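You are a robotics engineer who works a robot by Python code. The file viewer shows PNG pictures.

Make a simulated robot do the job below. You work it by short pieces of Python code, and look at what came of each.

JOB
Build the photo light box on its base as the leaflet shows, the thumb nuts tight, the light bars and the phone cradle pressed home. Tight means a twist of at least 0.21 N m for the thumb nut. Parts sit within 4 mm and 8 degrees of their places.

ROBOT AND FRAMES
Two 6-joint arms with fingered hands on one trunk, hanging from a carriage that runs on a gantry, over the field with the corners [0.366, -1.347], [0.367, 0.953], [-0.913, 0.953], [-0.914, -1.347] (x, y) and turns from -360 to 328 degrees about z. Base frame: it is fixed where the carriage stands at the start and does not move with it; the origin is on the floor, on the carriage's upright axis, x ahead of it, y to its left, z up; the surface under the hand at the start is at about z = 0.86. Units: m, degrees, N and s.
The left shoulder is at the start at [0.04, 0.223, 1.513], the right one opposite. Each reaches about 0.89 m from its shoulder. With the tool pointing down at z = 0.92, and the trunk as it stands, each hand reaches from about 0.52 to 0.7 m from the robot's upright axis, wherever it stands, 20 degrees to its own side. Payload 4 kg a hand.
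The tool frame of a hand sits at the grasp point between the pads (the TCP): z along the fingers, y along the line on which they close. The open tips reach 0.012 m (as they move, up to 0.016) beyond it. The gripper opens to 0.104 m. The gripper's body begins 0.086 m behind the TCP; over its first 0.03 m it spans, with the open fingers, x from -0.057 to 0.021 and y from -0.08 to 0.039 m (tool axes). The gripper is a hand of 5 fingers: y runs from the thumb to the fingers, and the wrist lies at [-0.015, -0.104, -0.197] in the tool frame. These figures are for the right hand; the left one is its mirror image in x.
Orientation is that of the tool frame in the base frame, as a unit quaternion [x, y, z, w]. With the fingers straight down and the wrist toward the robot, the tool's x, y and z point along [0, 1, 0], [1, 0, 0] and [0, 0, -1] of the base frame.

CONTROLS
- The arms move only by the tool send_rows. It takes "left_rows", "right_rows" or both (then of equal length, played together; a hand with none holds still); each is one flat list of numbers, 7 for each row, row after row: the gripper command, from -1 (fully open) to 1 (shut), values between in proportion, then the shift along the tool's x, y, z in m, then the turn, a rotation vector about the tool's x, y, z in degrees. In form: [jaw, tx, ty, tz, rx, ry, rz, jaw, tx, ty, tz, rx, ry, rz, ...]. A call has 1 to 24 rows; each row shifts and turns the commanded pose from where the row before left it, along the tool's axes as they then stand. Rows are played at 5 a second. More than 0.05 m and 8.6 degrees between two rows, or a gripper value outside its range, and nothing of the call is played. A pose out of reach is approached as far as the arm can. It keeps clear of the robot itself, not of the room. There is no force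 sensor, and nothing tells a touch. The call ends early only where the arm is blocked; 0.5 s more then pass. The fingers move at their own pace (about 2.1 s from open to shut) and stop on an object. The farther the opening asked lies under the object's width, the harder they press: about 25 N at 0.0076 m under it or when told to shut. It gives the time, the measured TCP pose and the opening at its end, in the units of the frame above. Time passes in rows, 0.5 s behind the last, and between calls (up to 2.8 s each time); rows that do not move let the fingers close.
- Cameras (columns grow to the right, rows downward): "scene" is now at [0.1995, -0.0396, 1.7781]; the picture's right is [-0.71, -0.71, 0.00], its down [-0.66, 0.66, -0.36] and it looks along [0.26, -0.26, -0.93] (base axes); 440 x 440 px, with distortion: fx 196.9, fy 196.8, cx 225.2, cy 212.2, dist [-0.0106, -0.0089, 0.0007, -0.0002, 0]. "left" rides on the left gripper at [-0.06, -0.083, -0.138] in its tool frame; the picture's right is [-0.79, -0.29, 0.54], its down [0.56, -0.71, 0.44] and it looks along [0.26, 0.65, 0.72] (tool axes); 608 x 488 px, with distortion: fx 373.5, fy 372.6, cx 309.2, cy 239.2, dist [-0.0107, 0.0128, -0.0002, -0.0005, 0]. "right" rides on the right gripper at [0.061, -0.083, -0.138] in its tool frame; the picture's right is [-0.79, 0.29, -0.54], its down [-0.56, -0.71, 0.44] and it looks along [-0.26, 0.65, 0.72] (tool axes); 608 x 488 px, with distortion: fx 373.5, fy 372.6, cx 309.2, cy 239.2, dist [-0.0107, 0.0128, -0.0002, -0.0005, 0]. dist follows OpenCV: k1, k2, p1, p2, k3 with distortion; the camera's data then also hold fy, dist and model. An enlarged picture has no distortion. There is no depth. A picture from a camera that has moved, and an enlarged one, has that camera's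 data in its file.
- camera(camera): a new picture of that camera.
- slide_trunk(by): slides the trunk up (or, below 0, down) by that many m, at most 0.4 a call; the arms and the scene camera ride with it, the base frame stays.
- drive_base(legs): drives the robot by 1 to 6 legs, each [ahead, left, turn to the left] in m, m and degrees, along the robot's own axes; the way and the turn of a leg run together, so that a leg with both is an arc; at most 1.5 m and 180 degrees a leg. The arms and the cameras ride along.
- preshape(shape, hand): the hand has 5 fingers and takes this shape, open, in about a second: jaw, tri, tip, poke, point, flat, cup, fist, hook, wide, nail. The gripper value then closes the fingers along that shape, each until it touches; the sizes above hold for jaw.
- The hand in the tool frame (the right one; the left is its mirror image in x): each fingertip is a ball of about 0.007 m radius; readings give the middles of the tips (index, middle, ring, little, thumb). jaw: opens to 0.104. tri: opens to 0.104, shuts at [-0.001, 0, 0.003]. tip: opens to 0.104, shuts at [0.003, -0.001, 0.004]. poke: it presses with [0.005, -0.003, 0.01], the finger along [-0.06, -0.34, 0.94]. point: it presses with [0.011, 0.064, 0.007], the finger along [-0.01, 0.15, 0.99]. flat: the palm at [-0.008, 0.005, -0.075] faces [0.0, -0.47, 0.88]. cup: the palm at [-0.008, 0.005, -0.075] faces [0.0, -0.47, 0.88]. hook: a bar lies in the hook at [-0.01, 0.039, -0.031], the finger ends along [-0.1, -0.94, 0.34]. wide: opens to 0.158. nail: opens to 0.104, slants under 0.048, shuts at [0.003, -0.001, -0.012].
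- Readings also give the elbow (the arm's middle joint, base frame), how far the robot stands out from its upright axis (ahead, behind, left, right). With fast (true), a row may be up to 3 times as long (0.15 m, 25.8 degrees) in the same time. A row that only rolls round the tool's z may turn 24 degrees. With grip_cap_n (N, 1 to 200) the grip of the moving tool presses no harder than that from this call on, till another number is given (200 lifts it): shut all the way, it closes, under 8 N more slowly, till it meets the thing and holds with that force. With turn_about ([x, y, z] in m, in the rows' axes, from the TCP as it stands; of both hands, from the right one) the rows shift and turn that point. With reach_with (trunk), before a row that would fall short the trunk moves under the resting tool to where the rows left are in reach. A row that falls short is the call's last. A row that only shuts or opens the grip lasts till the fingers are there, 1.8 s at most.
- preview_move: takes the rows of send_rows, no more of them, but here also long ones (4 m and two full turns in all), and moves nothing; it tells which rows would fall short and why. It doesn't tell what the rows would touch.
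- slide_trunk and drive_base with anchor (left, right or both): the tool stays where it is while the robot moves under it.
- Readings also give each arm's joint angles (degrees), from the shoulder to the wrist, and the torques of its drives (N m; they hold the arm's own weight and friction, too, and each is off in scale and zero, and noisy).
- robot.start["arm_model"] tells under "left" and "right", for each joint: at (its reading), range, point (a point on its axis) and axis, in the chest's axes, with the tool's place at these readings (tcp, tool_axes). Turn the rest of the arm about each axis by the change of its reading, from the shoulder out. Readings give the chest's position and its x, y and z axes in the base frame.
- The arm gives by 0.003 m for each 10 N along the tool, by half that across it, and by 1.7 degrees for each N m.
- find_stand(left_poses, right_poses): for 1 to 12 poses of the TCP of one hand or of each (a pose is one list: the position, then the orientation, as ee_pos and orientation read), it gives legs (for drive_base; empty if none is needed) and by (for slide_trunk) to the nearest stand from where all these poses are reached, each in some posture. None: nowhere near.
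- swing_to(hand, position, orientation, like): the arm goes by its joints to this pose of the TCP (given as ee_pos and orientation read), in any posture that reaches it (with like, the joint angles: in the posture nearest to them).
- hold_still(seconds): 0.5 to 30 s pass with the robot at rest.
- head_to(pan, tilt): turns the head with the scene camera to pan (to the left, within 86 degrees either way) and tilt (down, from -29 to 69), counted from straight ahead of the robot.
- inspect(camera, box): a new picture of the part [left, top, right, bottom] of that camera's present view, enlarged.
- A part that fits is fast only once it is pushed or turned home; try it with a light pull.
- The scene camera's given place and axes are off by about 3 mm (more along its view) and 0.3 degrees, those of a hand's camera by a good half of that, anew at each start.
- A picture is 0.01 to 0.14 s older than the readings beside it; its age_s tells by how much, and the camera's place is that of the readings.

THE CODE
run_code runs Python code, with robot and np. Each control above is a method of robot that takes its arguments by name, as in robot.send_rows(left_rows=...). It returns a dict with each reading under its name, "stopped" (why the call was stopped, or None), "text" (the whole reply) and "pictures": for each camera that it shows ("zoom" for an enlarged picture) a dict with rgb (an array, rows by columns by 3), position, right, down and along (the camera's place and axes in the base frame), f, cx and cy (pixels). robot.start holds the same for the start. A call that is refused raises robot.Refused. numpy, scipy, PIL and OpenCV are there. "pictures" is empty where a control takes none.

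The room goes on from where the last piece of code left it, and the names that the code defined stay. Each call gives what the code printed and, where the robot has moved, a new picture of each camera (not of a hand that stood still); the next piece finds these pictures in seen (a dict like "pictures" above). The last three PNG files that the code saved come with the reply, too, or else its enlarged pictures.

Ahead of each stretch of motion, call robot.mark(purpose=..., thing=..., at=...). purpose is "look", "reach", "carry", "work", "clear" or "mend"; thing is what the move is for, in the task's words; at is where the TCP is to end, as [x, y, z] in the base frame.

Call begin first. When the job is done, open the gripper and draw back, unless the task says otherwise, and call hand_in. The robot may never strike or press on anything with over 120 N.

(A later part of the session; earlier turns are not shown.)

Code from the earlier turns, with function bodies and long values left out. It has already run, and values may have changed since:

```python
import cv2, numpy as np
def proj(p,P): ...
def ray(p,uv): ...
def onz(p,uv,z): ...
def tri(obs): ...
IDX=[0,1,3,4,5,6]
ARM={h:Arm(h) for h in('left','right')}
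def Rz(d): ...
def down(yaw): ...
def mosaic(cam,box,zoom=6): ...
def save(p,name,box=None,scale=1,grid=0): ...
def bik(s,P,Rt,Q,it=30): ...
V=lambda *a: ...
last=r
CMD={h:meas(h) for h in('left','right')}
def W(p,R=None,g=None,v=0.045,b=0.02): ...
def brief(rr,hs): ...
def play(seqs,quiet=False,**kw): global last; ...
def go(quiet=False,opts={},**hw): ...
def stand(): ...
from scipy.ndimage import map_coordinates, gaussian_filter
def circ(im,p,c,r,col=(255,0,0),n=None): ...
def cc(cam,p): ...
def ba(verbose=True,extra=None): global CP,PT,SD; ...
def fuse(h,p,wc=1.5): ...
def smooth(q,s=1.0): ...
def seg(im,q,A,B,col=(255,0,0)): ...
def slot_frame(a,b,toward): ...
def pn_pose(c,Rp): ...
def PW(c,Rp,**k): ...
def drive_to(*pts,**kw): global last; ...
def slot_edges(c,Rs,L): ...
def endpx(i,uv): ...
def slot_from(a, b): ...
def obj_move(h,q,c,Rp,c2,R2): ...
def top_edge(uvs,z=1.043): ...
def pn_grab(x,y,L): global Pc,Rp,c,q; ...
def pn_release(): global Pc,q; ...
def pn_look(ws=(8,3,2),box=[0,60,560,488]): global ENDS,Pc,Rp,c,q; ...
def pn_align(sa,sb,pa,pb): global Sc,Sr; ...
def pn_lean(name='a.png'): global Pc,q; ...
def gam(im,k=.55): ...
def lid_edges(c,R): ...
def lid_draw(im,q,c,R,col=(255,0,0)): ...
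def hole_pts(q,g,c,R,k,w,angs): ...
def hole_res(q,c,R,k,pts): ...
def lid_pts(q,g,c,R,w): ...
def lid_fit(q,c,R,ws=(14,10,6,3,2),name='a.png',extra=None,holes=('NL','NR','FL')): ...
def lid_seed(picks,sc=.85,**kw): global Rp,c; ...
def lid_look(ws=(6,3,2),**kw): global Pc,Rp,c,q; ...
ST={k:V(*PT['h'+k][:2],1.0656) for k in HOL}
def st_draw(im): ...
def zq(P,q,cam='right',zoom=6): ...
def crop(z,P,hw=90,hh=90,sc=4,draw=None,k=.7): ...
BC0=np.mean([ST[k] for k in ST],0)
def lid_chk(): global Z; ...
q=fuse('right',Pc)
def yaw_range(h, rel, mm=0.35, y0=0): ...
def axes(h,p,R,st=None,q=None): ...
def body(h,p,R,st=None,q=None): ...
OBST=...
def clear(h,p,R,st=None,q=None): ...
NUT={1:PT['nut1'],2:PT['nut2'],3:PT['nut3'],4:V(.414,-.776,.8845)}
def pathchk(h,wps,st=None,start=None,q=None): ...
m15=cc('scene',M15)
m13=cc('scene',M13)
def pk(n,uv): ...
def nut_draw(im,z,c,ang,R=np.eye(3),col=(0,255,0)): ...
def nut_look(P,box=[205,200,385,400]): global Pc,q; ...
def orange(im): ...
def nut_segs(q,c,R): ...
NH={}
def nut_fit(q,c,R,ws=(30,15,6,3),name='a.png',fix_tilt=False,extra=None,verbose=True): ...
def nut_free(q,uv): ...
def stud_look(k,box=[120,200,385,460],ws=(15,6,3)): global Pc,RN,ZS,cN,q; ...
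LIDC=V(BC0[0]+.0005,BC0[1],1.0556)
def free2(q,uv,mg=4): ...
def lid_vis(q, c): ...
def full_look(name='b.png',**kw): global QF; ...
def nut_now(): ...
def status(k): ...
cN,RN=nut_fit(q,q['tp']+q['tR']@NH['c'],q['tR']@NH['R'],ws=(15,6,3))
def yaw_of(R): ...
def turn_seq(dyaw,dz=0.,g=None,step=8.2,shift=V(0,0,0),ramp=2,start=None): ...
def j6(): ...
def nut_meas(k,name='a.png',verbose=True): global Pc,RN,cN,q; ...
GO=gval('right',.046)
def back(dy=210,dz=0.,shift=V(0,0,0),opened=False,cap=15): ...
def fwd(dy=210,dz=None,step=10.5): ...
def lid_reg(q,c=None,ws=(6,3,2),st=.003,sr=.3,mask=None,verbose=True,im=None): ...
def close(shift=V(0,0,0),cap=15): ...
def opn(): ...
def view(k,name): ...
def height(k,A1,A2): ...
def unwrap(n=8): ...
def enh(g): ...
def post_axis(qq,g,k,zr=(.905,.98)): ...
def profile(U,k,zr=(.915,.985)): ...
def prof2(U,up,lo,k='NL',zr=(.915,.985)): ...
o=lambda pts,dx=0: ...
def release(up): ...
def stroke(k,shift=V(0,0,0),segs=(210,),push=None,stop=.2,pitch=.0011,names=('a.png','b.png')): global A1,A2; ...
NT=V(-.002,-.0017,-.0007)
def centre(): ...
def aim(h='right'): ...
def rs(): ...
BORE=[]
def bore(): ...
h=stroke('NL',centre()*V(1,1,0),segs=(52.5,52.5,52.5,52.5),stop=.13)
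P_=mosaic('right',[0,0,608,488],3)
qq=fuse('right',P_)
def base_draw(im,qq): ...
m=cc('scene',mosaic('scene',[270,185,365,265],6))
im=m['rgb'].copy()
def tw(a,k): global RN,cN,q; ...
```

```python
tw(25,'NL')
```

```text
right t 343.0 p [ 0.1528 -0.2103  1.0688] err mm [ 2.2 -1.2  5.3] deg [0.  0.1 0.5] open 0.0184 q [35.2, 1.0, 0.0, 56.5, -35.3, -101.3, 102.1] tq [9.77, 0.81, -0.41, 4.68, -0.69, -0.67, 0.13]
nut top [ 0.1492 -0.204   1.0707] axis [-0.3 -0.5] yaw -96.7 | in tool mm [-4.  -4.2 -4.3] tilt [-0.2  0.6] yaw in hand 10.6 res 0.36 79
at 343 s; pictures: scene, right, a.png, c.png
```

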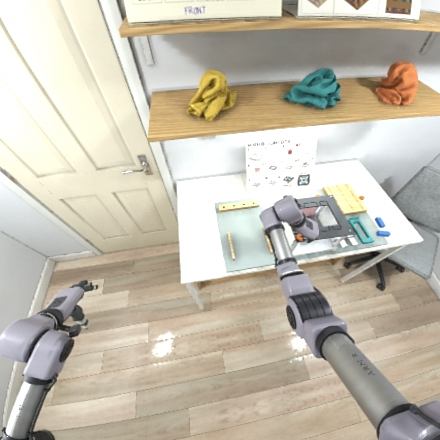

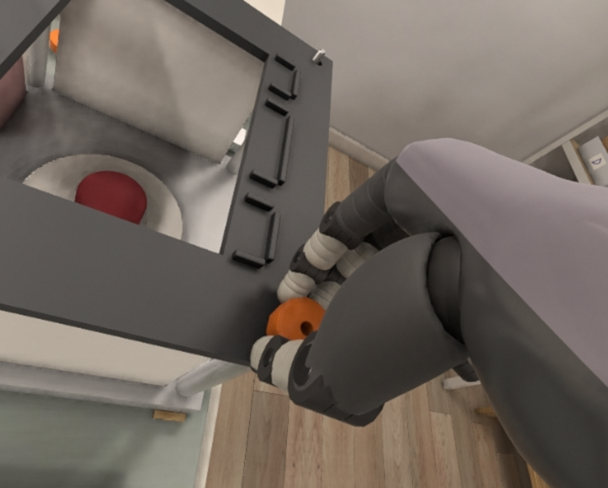

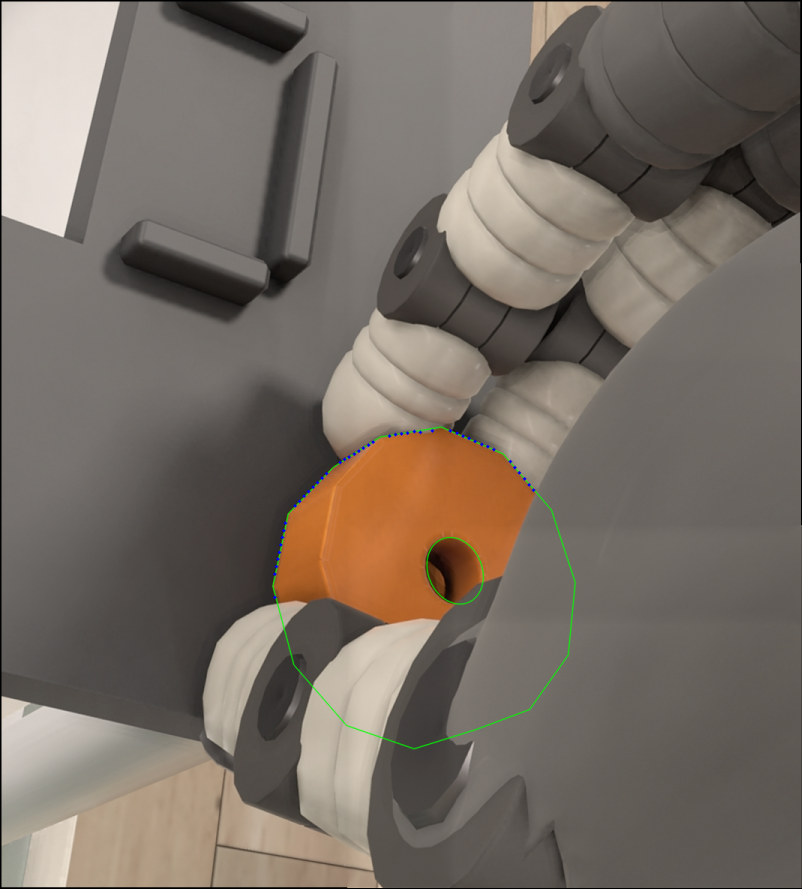

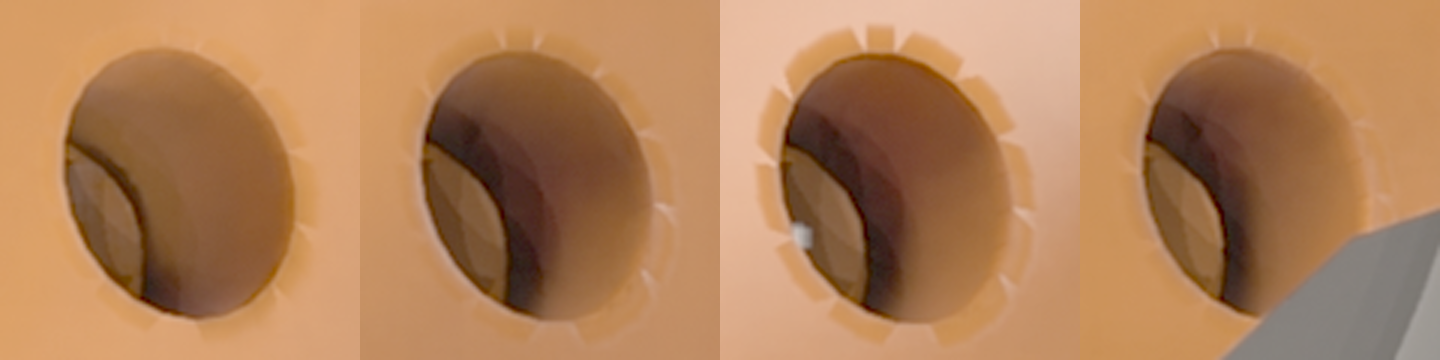

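```python
tqe=np.array(last['right_joint torques']); print(last['right_fingertips']); qe=np.array(last['right_joint angles'])[IDX]
release(.005); brief(last,['right']); tqf=np.array(last['right_joint torques'])
def wrench(tq,tq0,q,h='right'):
    J=ARM[h].jac(q); d=(tq-tq0)[IDX]; w=1/V(.45,.45,.35,.12,.1,.04); A=np.c_[J[:3].T,J[5]]*w[:,None]
    A=np.vstack([A,np.diag([1/3,1/3,1/30,1/3])]); x=np.linalg.lstsq(A,np.r_[d*w,0,0,0,0],rcond=None)[0]; sd=np.sqrt(np.diag(np.linalg.inv(A.T@A))); return x.round(2),sd.round(2)
print(wrench(tqe,tqf,qe)); A1=view('NL','a.png'); bore()
m=cc('scene',mosaic('scene',[270,185,365,265],6)); im=m['rgb'].copy(); lid_draw(im,m,LIDC,np.eye(3)); base_draw(im,m); save(im,'b.png',scale=2)
```

```text
[[0.0075, 0.013, 0.0028], [-0.0102, 0.0149, 0.0034], [-0.027, -0.006, -0.0655], [-0.0433, -0.0072, -0.0704], [0.0057, -0.019, 0.002]]
right t 344.9 p [ 0.1504 -0.2095  1.0694] err mm [-0.2 -0.4  0.9] deg [-0.1  0.   0.1] open 0.0472 q [35.1, 1.0, 0.0, 56.9, -35.3, -101.8, 102.3] tq [13.1, 1.34, -0.43, 6.84, -1.35, -0.15, -0.02]
(array([-1.8 , -0.12, -5.03, -0.31]), array([0.4 , 0.6 , 0.64, 0.05]))
  nut top above lid: by size 16.1, on the stud axis 14.5 mm; off axis [1.3 0.1] TCP z 1.0696 j6 -0.02
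  in tool [-2.2 -3.7 -2.1] yaw in hand 12.5
at 345 s; pictures: scene, right, a.png, c.png, b.png
```

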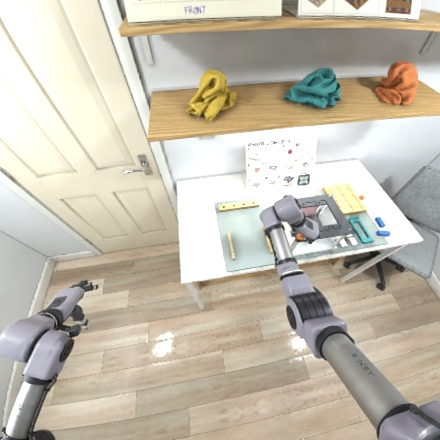

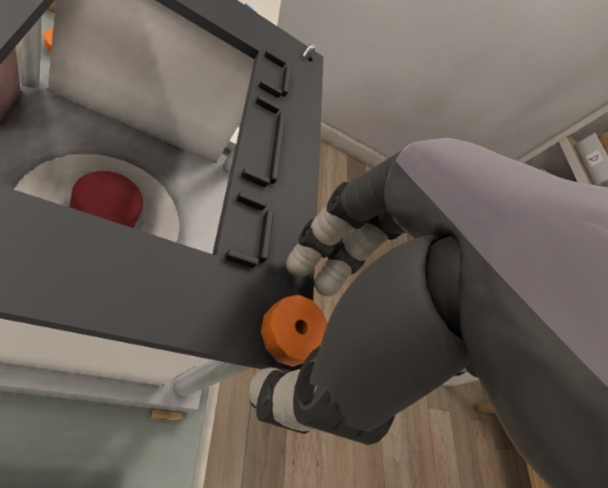

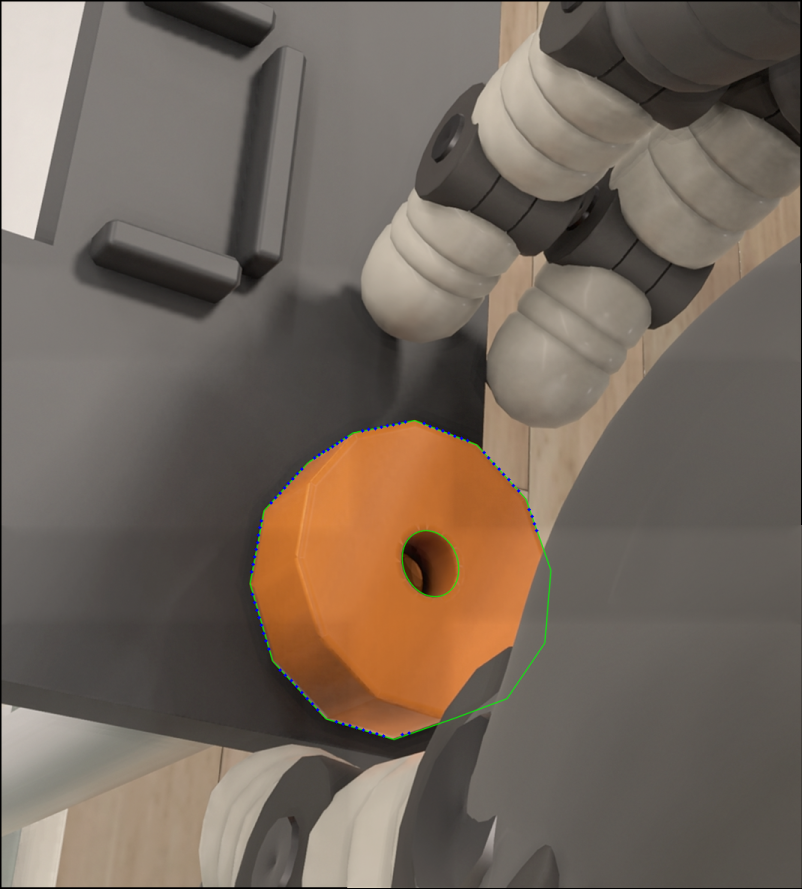

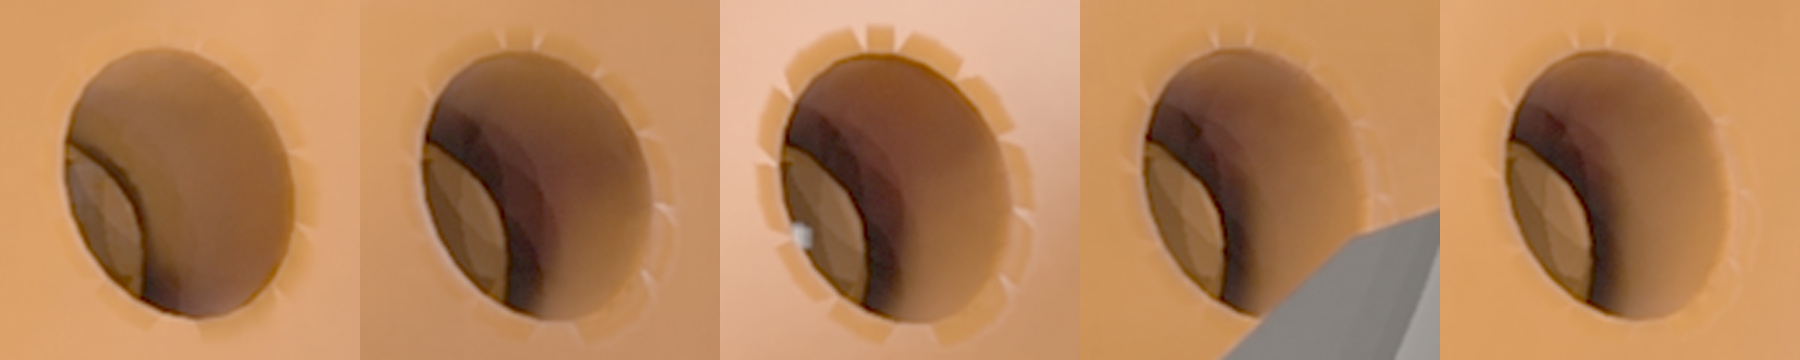

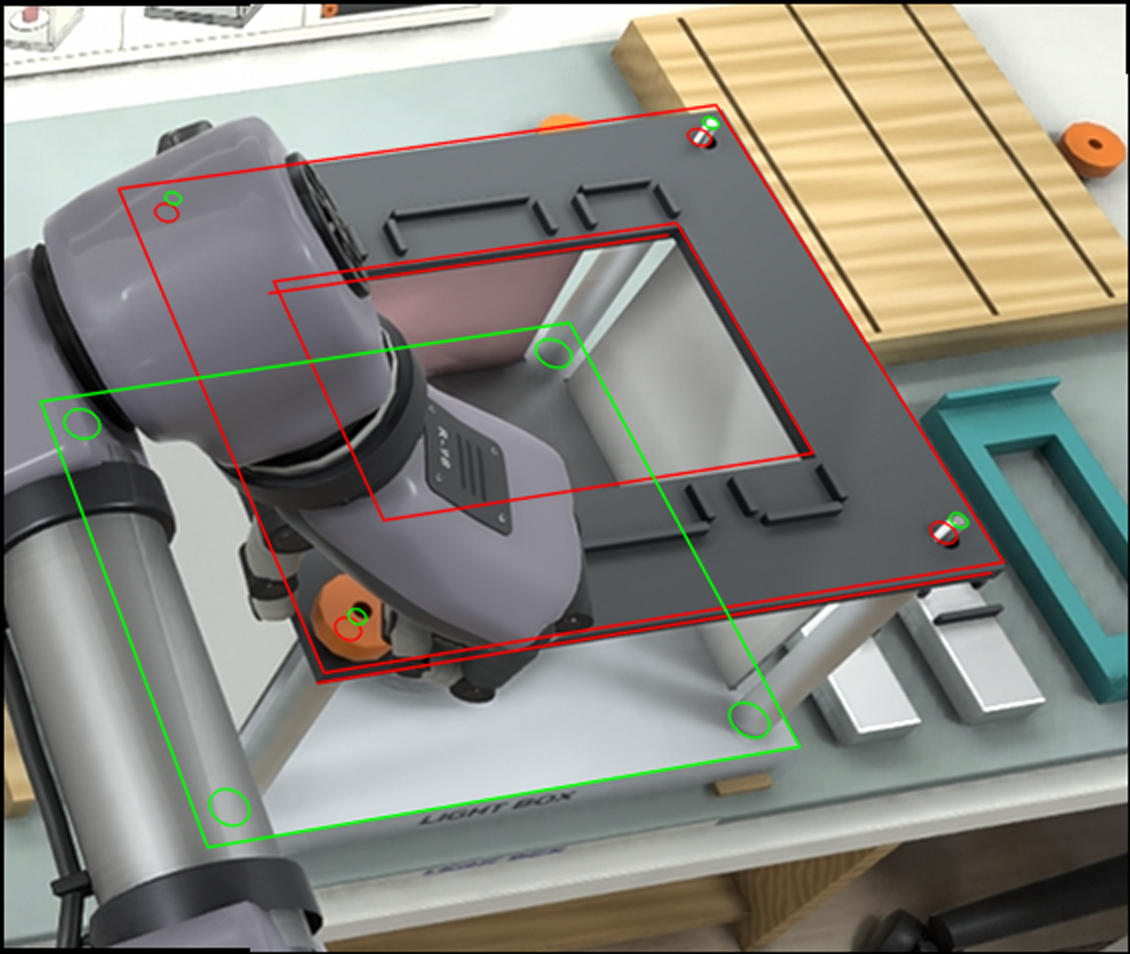

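```python
def st_enh(b):
    g=b[110:340,40:200].astype(float).mean(2); g=gaussian_filter(g,1.2); return np.clip((g-40)*3.2,0,255).astype(np.uint8)
save(np.hstack([st_enh(b) for b in BORE]),'a.png',scale=2.2)
ims=[]
for i in range(12): z=zq(cN,q); ims.append(z['rgb'].astype(float))
z['rgb']=np.mean(ims,0).astype(np.uint8); save(crop(z,cN,50,50,9,k=.4),'b.png')
```

```text
at 345 s; pictures: a.png, b.png
```

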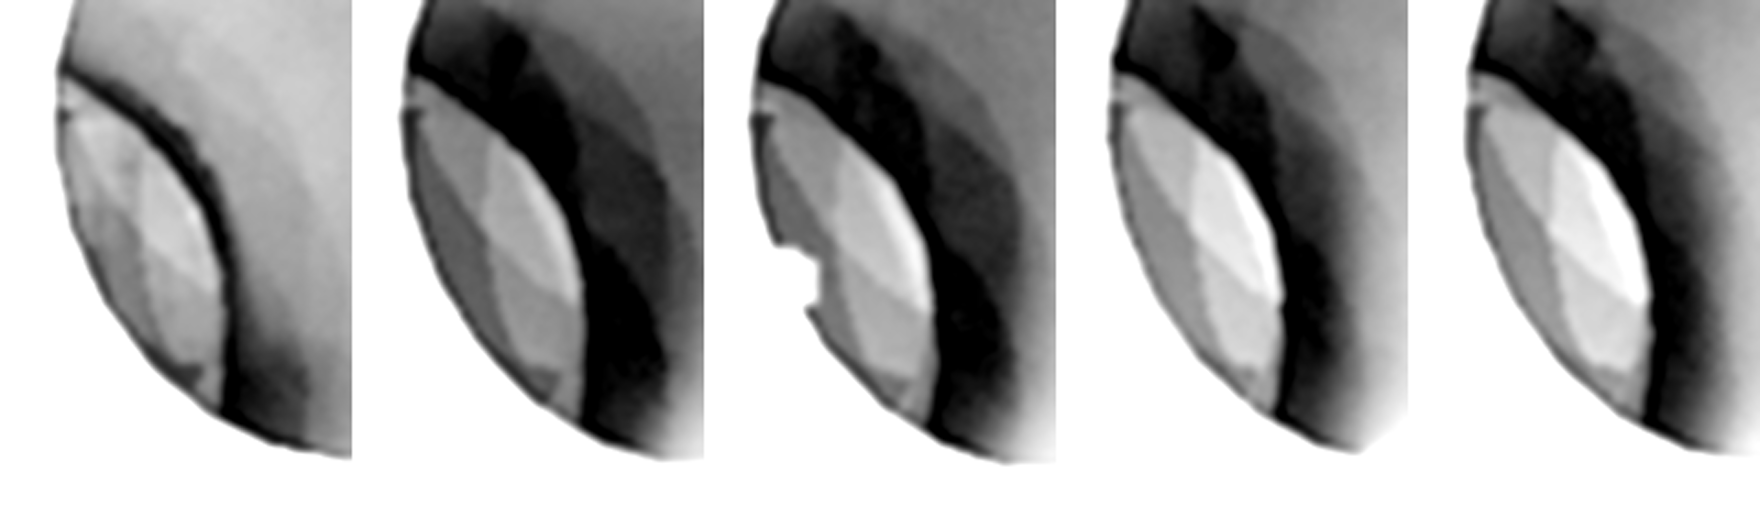

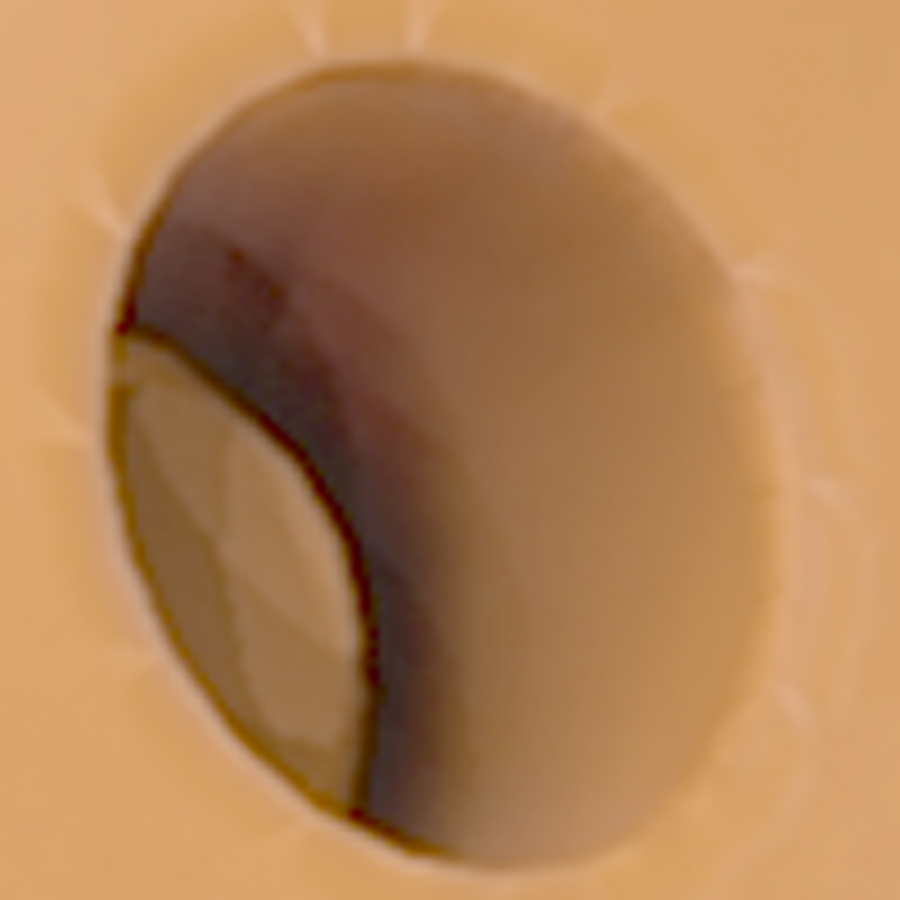

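```python
rs(); X=q['tp']+q['tR']@NH['c']+ray(q,proj(q,cN))*.0016; d=X-(q['tp']+q['tR']@NT); print(d*1000)
d[2]=0.0003
play({'right':turn_seq(40,step=12,g=GO,ramp=1,shift=d)},quiet=True); tqf=np.array(last['right_joint torques'])
close(cap=25); brief(last,['right']); BORE=[]
def tw(a,k):
    global q,cN,RN
    if a: play({'right':turn_seq(-a,step=6,g=1.,ramp=1)},quiet=True); brief(last,['right'])
    P_=mosaic('right',[205,200,385,400],6); q=fuse('right',P_); cN,RN=nut_fit(q,q['tp']+q['tR']@NH['c'],q['tR']@NH['R'],ws=(25,12,6,3)); bore()
    print('tips',np.array(last['right_fingertips'])[[0,1,4]].ravel())
NH['R']=down(0).T@Rz(2.5); tw(0,'NL'); tw(11,'NL'); save(np.hstack([st_enh(b) for b in BORE]),'b.png',scale=2.2)
```

```text
[-0.4082  1.4739  0.1426]
right t 348.4 p [ 0.1514 -0.2064  1.0707] err mm [0.1 0.3 1.6] deg [-0.2  0.2 -0.2] open 0.0236 q [22.3, 2.4, 0.0, 78.0, -31.8, -85.2, 65.4] tq [10.21, 1.37, -0.03, 7.14, -1.3, 0.46, 0.02]
nut top [ 0.1492 -0.2038  1.0726] axis [ 0.7 -0.8] yaw -64.5 | in tool mm [-1.2 -3.2 -3. ] tilt [0.2 1.1] yaw in hand 3.2 res 0.24 92
tips [ 0.0064  0.017   0.0038 -0.01    0.0169  0.0036 -0.0001 -0.0214  0.003 ]
right t 349.5 p [ 0.1524 -0.2073  1.0698] err mm [ 1.3 -0.2  0.7] deg [-0.2 -0.   0.2] open 0.0195 q [25.3, 1.4, 0.0, 73.1, -34.9, -89.5, 75.2] tq [10.64, 1.26, -0.66, 7.29, -1.58, -0.2, 0.07]
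nut top [ 0.1484 -0.2047  1.0728] axis [ 0.5 -0.8] yaw -66.8 | in tool mm [-2.7 -2.5 -3.2] tilt [0.3 1. ] yaw in hand 11.6 res 0.27 88
tips [ 0.007   0.0159  0.0034 -0.01    0.0169  0.0036 -0.0022 -0.0202  0.0021]
at 350 s; pictures: scene, right, a.png, c.png, b.png
```

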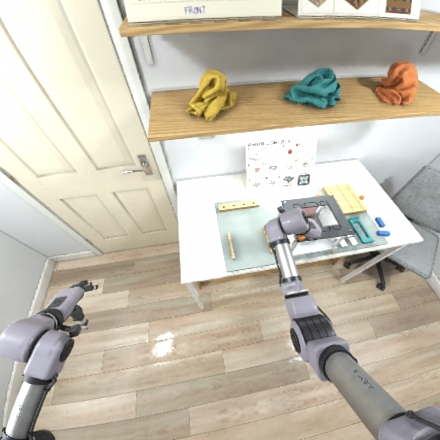

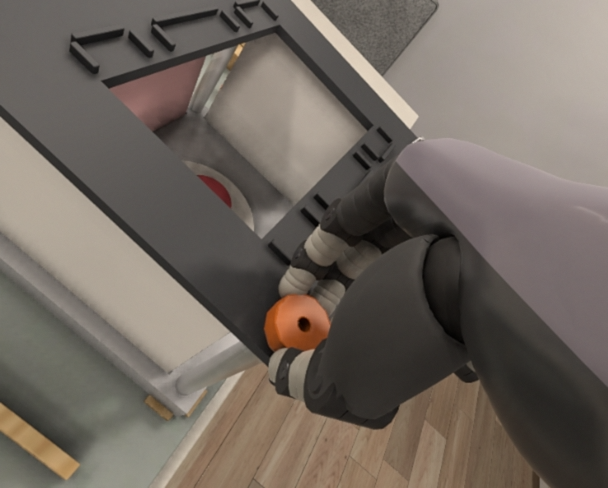

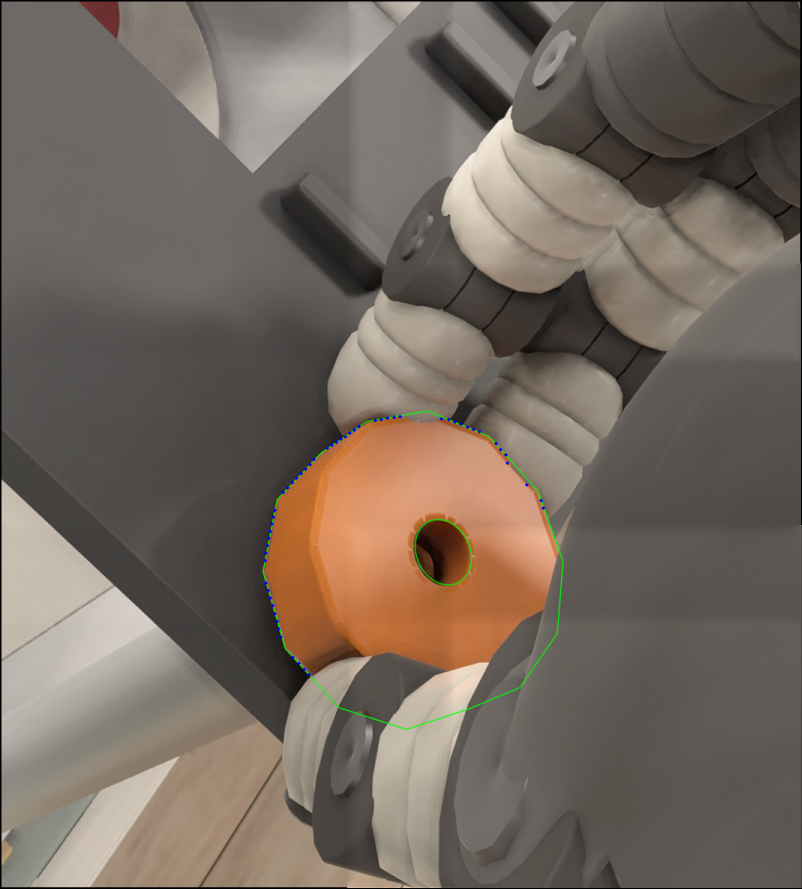

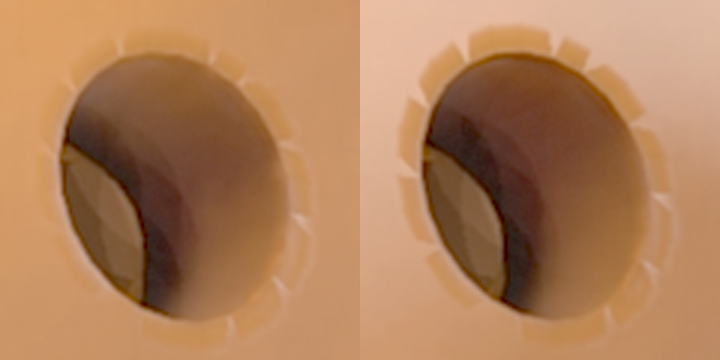

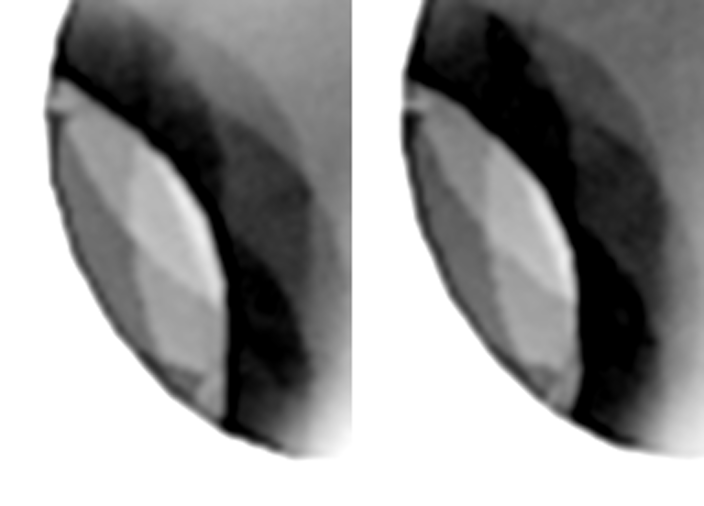

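```python
tw(10,'NL'); save(np.hstack([st_enh(b) for b in BORE]),'b.png',scale=2.2)
```

```text
right t 350.6 p [ 0.1514 -0.207   1.0697] err mm [0.4 0.3 0.6] deg [-0.2 -0.   0.2] open 0.0188 q [28.4, 1.0, 0.0, 68.0, -36.4, -93.8, 84.4] tq [10.72, 1.22, -0.09, 7.13, -1.47, -1.0, 0.11]
nut top [ 0.1458 -0.2042  1.0725] axis [-0.7 -0.8] yaw -66.4 | in tool mm [-5.3 -3.  -3.2] tilt [-0.7  0.9] yaw in hand 22.0 res 0.22 78
tips [ 0.0071  0.0144  0.0029 -0.01    0.0169  0.0036 -0.0007 -0.0199  0.0028]
at 351 s; pictures: scene, right, a.png, c.png, b.png
```

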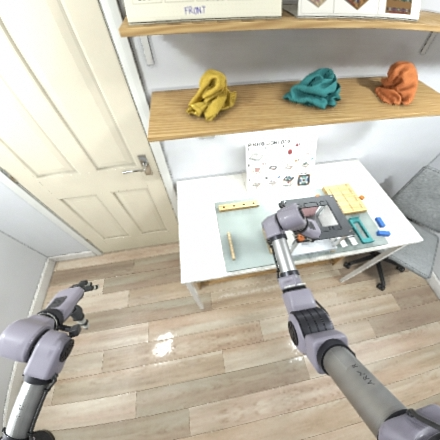

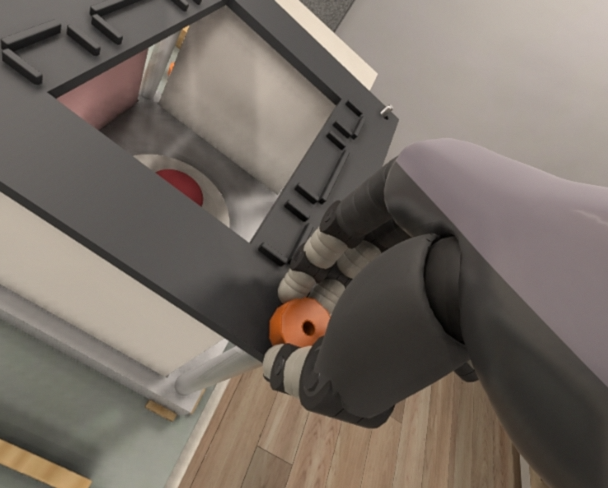

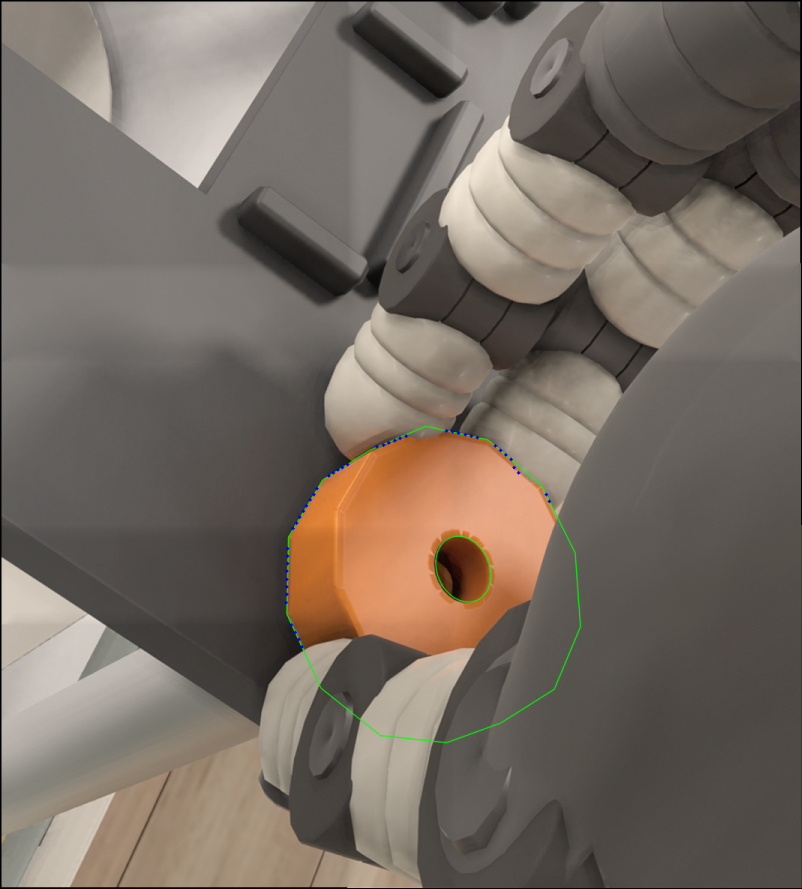

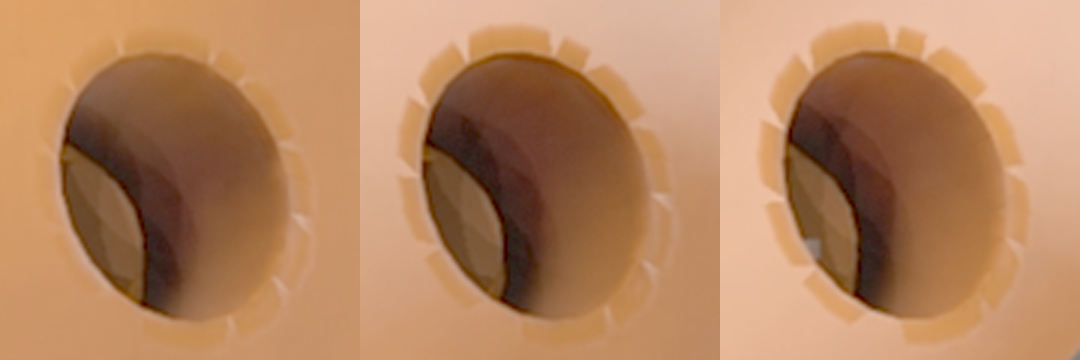

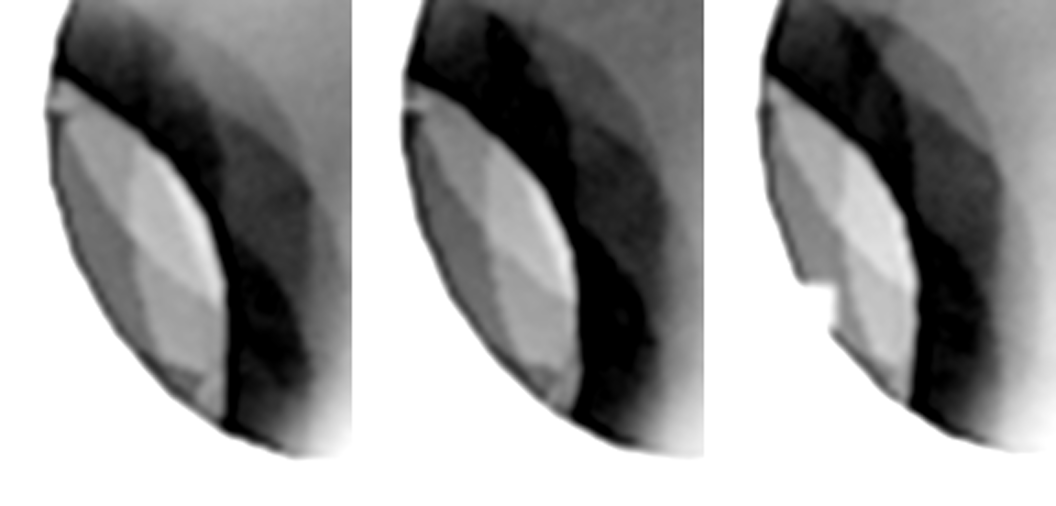

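```python
def tqavg(n=4,h='right'):
    global last
    T=[np.array(last[h+'_joint torques'])]
    for i in range(n-1): last=robot.hold_still(seconds=.5); T.append(np.array(last[h+'_joint torques']))
    print(np.array(T)); return np.mean(T,0)
tqe=tqavg(3); qe=np.array(last['right_joint angles'])[IDX]
```

```text
[[10.72  1.22 -0.09  7.13 -1.47 -1.    0.11]
 [11.19  0.82 -0.12  6.59 -1.4  -0.88  0.23]
 [11.    1.2  -0.38  6.58 -1.35 -0.89  0.16]]
at 352 s; pictures: scene
```

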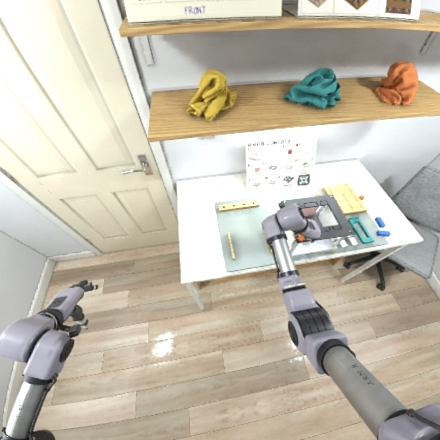

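```python
opn(); brief(last,['right']); tqf=tqavg(3)
J=ARM['right'].jac(qe); print(J.T.round(3)); print((tqe-tqf)[IDX]); print(wrench(tqe,tqf,qe))
A1=view('NL','a.png')
```

```text
right t 353.0 p [ 0.1509 -0.2073  1.0688] err mm [-0.1  0.  -0.3] deg [-0.1  0.1 -0. ] open 0.0453 q [28.3, 0.9, 0.0, 68.1, -36.4, -94.1, 84.6] tq [11.93, 1.01, -0.08, 7.18, -1.29, 0.22, 0.0]
[[11.93  1.01 -0.08  7.18 -1.29  0.22  0.  ]
 [11.93  1.3  -0.32  6.58 -1.32  0.19 -0.01]
 [11.87  1.2  -0.37  6.76 -1.33  0.16  0.03]]
[[ 0.444  0.     0.513  0.    -1.     0.   ]
 [-0.077 -0.634  0.143 -0.88   0.    -0.474]
 [ 0.157  0.003  0.325 -0.007 -1.     0.014]
 [ 0.018  0.16  -0.153  0.994 -0.006  0.111]
 [ 0.22  -0.003  0.022 -0.072 -0.796  0.601]
 [ 0.036 -0.011  0.009  0.017 -0.603 -0.797]]
[-0.94   -0.09   -0.0733 -0.0933 -1.1133  0.16  ]
(array([-4.01,  1.37,  1.5 , -0.39]), array([0.43, 0.65, 0.68, 0.05]))
  nut top above lid: by size 16.1, on the stud axis 15.0 mm; off axis [1.  0.3] TCP z 1.0692 j6 0.03
  in tool [-1.4 -2.2 -2.4] yaw in hand 23.6
at 354 s; pictures: scene, right, a.png
```

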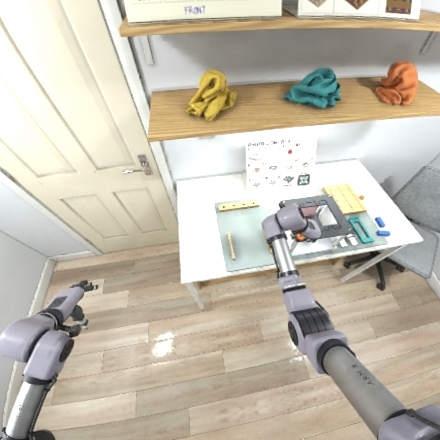

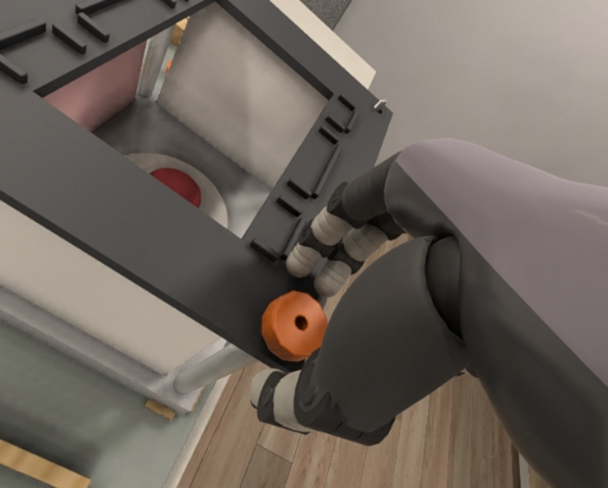

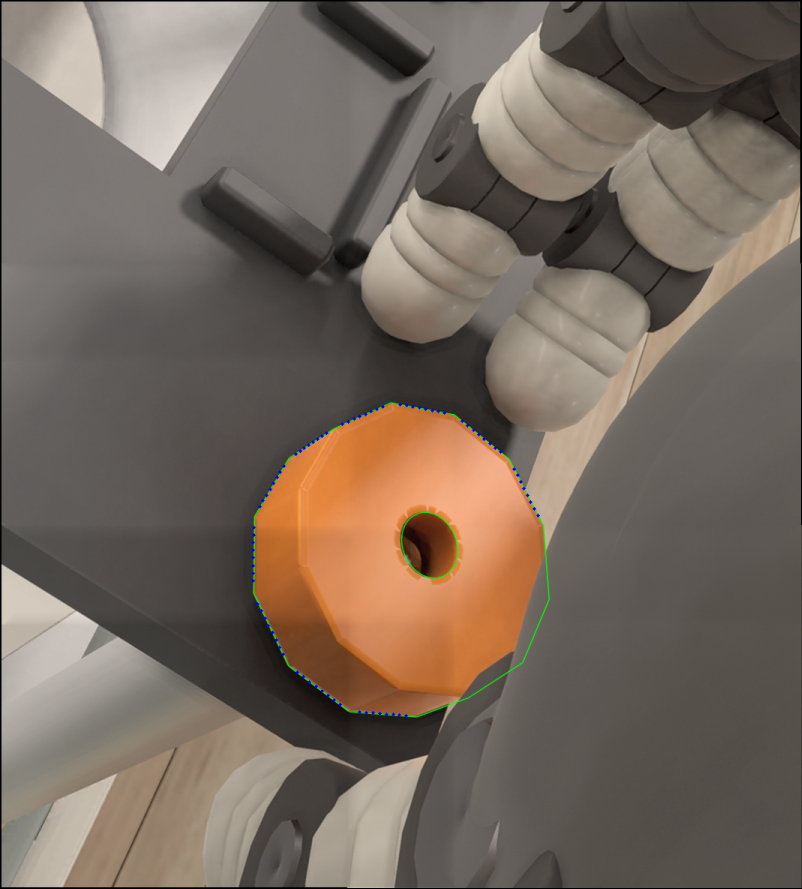

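```python
M17=cc('scene',mosaic('scene',[335,180,425,260],6)); save(M17,'a.png',scale=2.5)
def yr2(rel,mm,step=5):
    rel=np.atleast_2d(rel); n=len(rel); out=[]; h='right'
    Q0=np.tile([10,35,95,10,-60,0.],(n,1)); Q0,ok0,sv,lim=bik(ARM[h],rel,np.tile(down(0),(n,1,1)),Q0,25); ok0=ok0&(np.minimum(sv/.06,lim/15)>mm)
    for s in(1,-1):
        Q=Q0.copy(); alive=ok0.copy(); r=np.zeros(n)
        for y in np.arange(step,180,step):
            Q,ok,sv,lim=bik(ARM[h],rel,np.tile(down(s*y),(n,1,1)),Q,6); alive&=ok&(np.minimum(sv/.06,lim/15)>mm); r[alive]=s*y
        out.append(r)
    return out
for dz in(-.445,-.477):
    rel=np.array([[x,y,dz] for x in np.arange(.47,.59,.01) for y in np.arange(-.46,-.24,.02)]); hi,lo=yr2(rel,.5); i=np.argsort(lo-hi)[:6]; print([(rel[j].round(3).tolist(),hi[j],lo[j]) for j in i])
```

```text
[([0.58, -0.24, -0.445], np.float64(115.0), np.float64(-130.0)), ([0.57, -0.34, -0.445], np.float64(100.0), np.float64(-140.0)), ([0.58, -0.26, -0.445], np.float64(110.0), np.float64(-130.0)), ([0.55, -0.42, -0.445], np.float64(90.0), np.float64(-145.0)), ([0.58, -0.3, -0.445], np.float64(105.0), np.float64(-130.0)), ([0.58, -0.28, -0.445], np.float64(105.0), np.float64(-130.0))]
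[([0.55, -0.32, -0.477], np.float64(110.0), np.float64(-145.0)), ([0.56, -0.24, -0.477], np.float64(120.0), np.float64(-135.0)), ([0.56, -0.26, -0.477], np.float64(115.0), np.float64(-135.0)), ([0.55, -0.3, -0.477], np.float64(115.0), np.float64(-135.0)), ([0.51, -0.46, -0.477], np.float64(90.0), np.float64(-155.0)), ([0.56, -0.28, -0.477], np.float64(110.0), np.float64(-135.0))]
at 354 s; pictures: a.png
```

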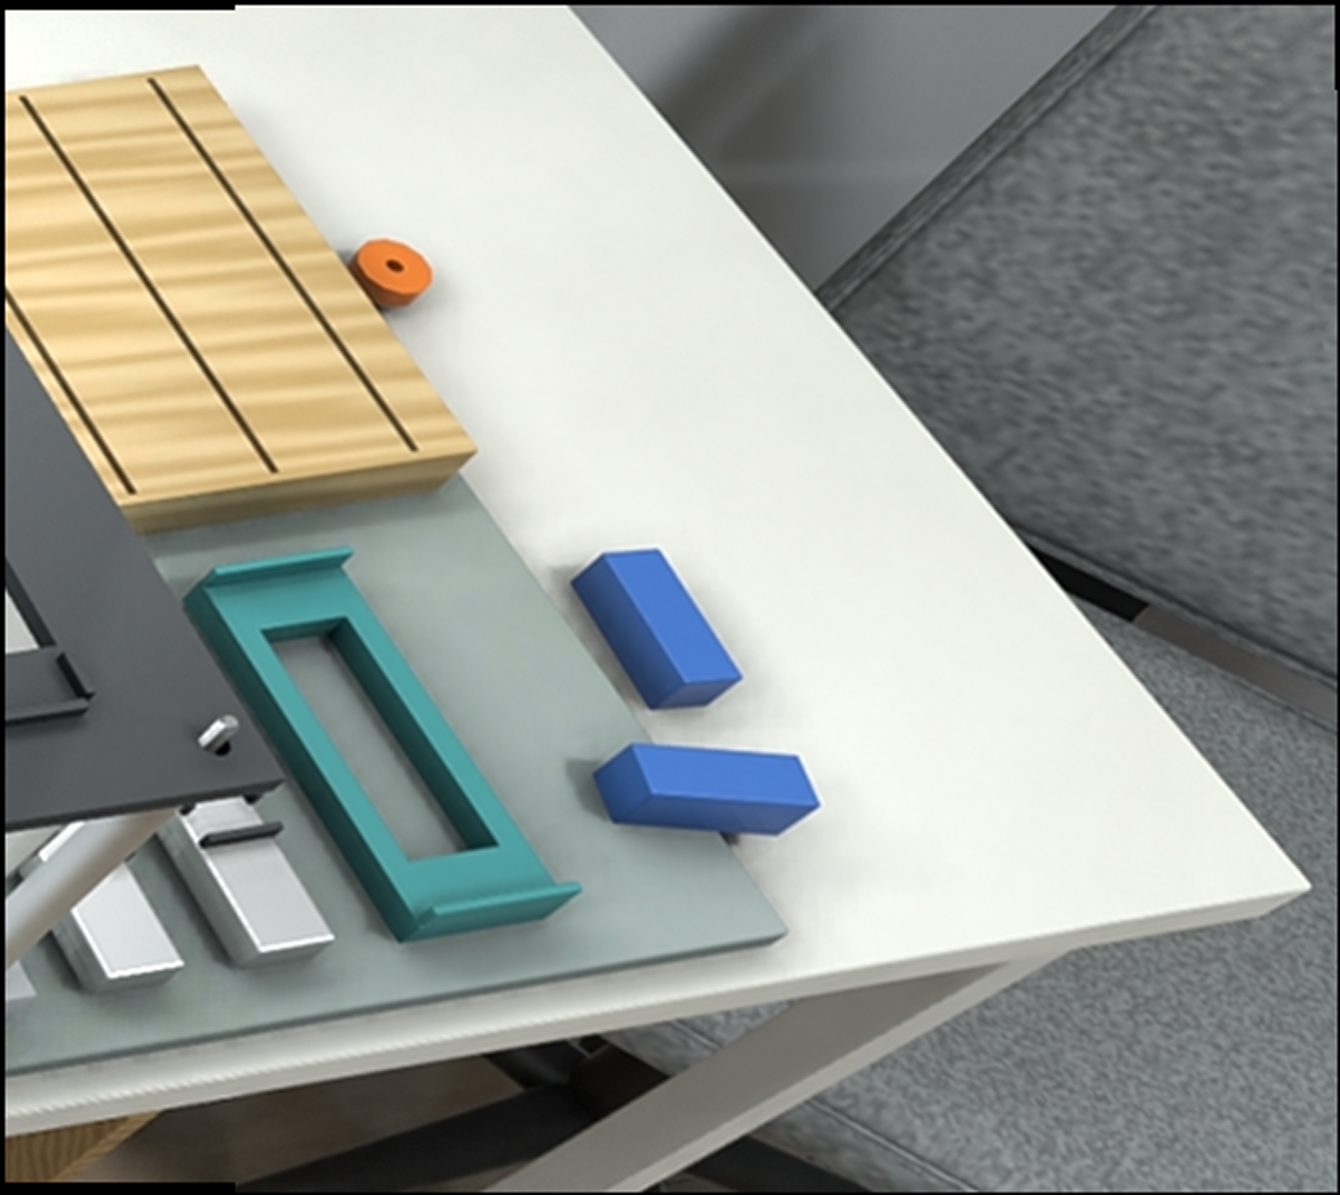

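```python
print(tri([(M17,V(394,265)/2.5),(m15,V(889,380)/1.4)]),tri([(m13,V(1179,153)/1.3),(m15,V(889,380)/1.4)]))
for z in(.875,.878): print(onz(m15,V(889,380)/1.4,z),onz(M17,V(394,265)/2.5,z))
SREL=V(.57,-.34)
for k in('FR','FL','NR'):
    st=V(*(ST[k][:2]-SREL),0,1.513); Q=None; o=[]
    ob=OBST.pop('n'+k)
    for y in range(100,-141,-20):
        _,_,Q,ok,mg=axes('right',V(*ST[k][:2],1.074),down(y),st,Q); o.append((clear('right',V(*ST[k][:2],1.074),down(y),st,Q)[0],y))
    OBST['n'+k]=ob; print(k,sorted(o)[:3],[x for x in sorted(o) if x[0][2]!='box'][:2])
```

```text
(array([ 0.4253, -0.7807,  0.8763]), [0.00024068558555844657, 0.0002406855855586531]) (array([ 0.4255, -0.7815,  0.8754]), [0.000349109078101103, 0.00034910907810115495])
[ 0.4258 -0.7814  0.875 ] [ 0.4261 -0.7823  0.875 ]
[ 0.425  -0.7791  0.878 ] [ 0.4242 -0.7792  0.878 ]
FR [((0.051, 'thumb', 'box'), -120), ((0.051, 'thumb', 'box'), -100), ((0.051, 'thumb', 'box'), -80)] [((0.051, 'wrist', 'shelf'), 100)]
FL [((0.051, 'thumb', 'box'), -20), ((0.051, 'thumb', 'box'), 0), ((0.051, 'thumb', 'box'), 20)] [((0.051, 'wrist', 'shelf'), 100)]
NR [((0.051, 'thumb', 'box'), -140), ((0.051, 'thumb', 'box'), -120), ((0.051, 'thumb', 'box'), -100)] []
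at 354 s; pictures: none, as the robot has not moved
```

```python
NUT[4]=V(.4256,-.7812,.8755); rs(); p0,R0_=CMD['right']; s0=stand()
robot.mark(purpose='clear',thing='thumb nut',at=[float(x) for x in p0+V(0,0,.04)])
w1=[W(p0+V(0,0,.036),v=.03,b=.012),W(V(s0[0]+.48,s0[1]-.33,1.112),down(0))]
print(pathchk('right',w1)); go(right=w1)
robot.mark(purpose='reach',thing='thumb nut',at=[float(x) for x in NUT[4]-V(0,0,.001)])
drive_to((NUT[4][0]-.48,NUT[4][1]+.33))
R18=mosaic('right',[0,180,400,488],4); q18=fuse('right',R18); im=R18['rgb'].copy(); nut_draw(im,q18,NUT[4],0); save(im,'a.png',scale=.8)
M18=cc('scene',mosaic('scene',[150,215,340,350],6)); save(M18,'b.png',scale=1.3)
```

```text
(16, ((0.05, 'thumb', 'nNL'), array([ 0.15 , -0.207,  1.079])), 1.13)
["right joints allow a turn about the tool's z of: [110.0, -100.0]"]
right t 357.6 p [ 0.0771 -0.1512  1.1119] err mm [ 0.5  1.  -0.1] deg [-0.2  0.1 -0.2] open 0.0468 q [2.7, 14.8, 0.0, 116.9, 12.1, -82.0, 6.6] tq [7.08, 3.64, -0.32, 7.02, -0.69, 1.18, 0.09]
stand [-0.0535 -0.4557 -0.3667  1.5131]
left [ 0.3647 -0.0578  1.0995]
right [ 0.4248 -0.7877  1.1115]
at 361 s; pictures: scene, right, left, a.png, b.png
```

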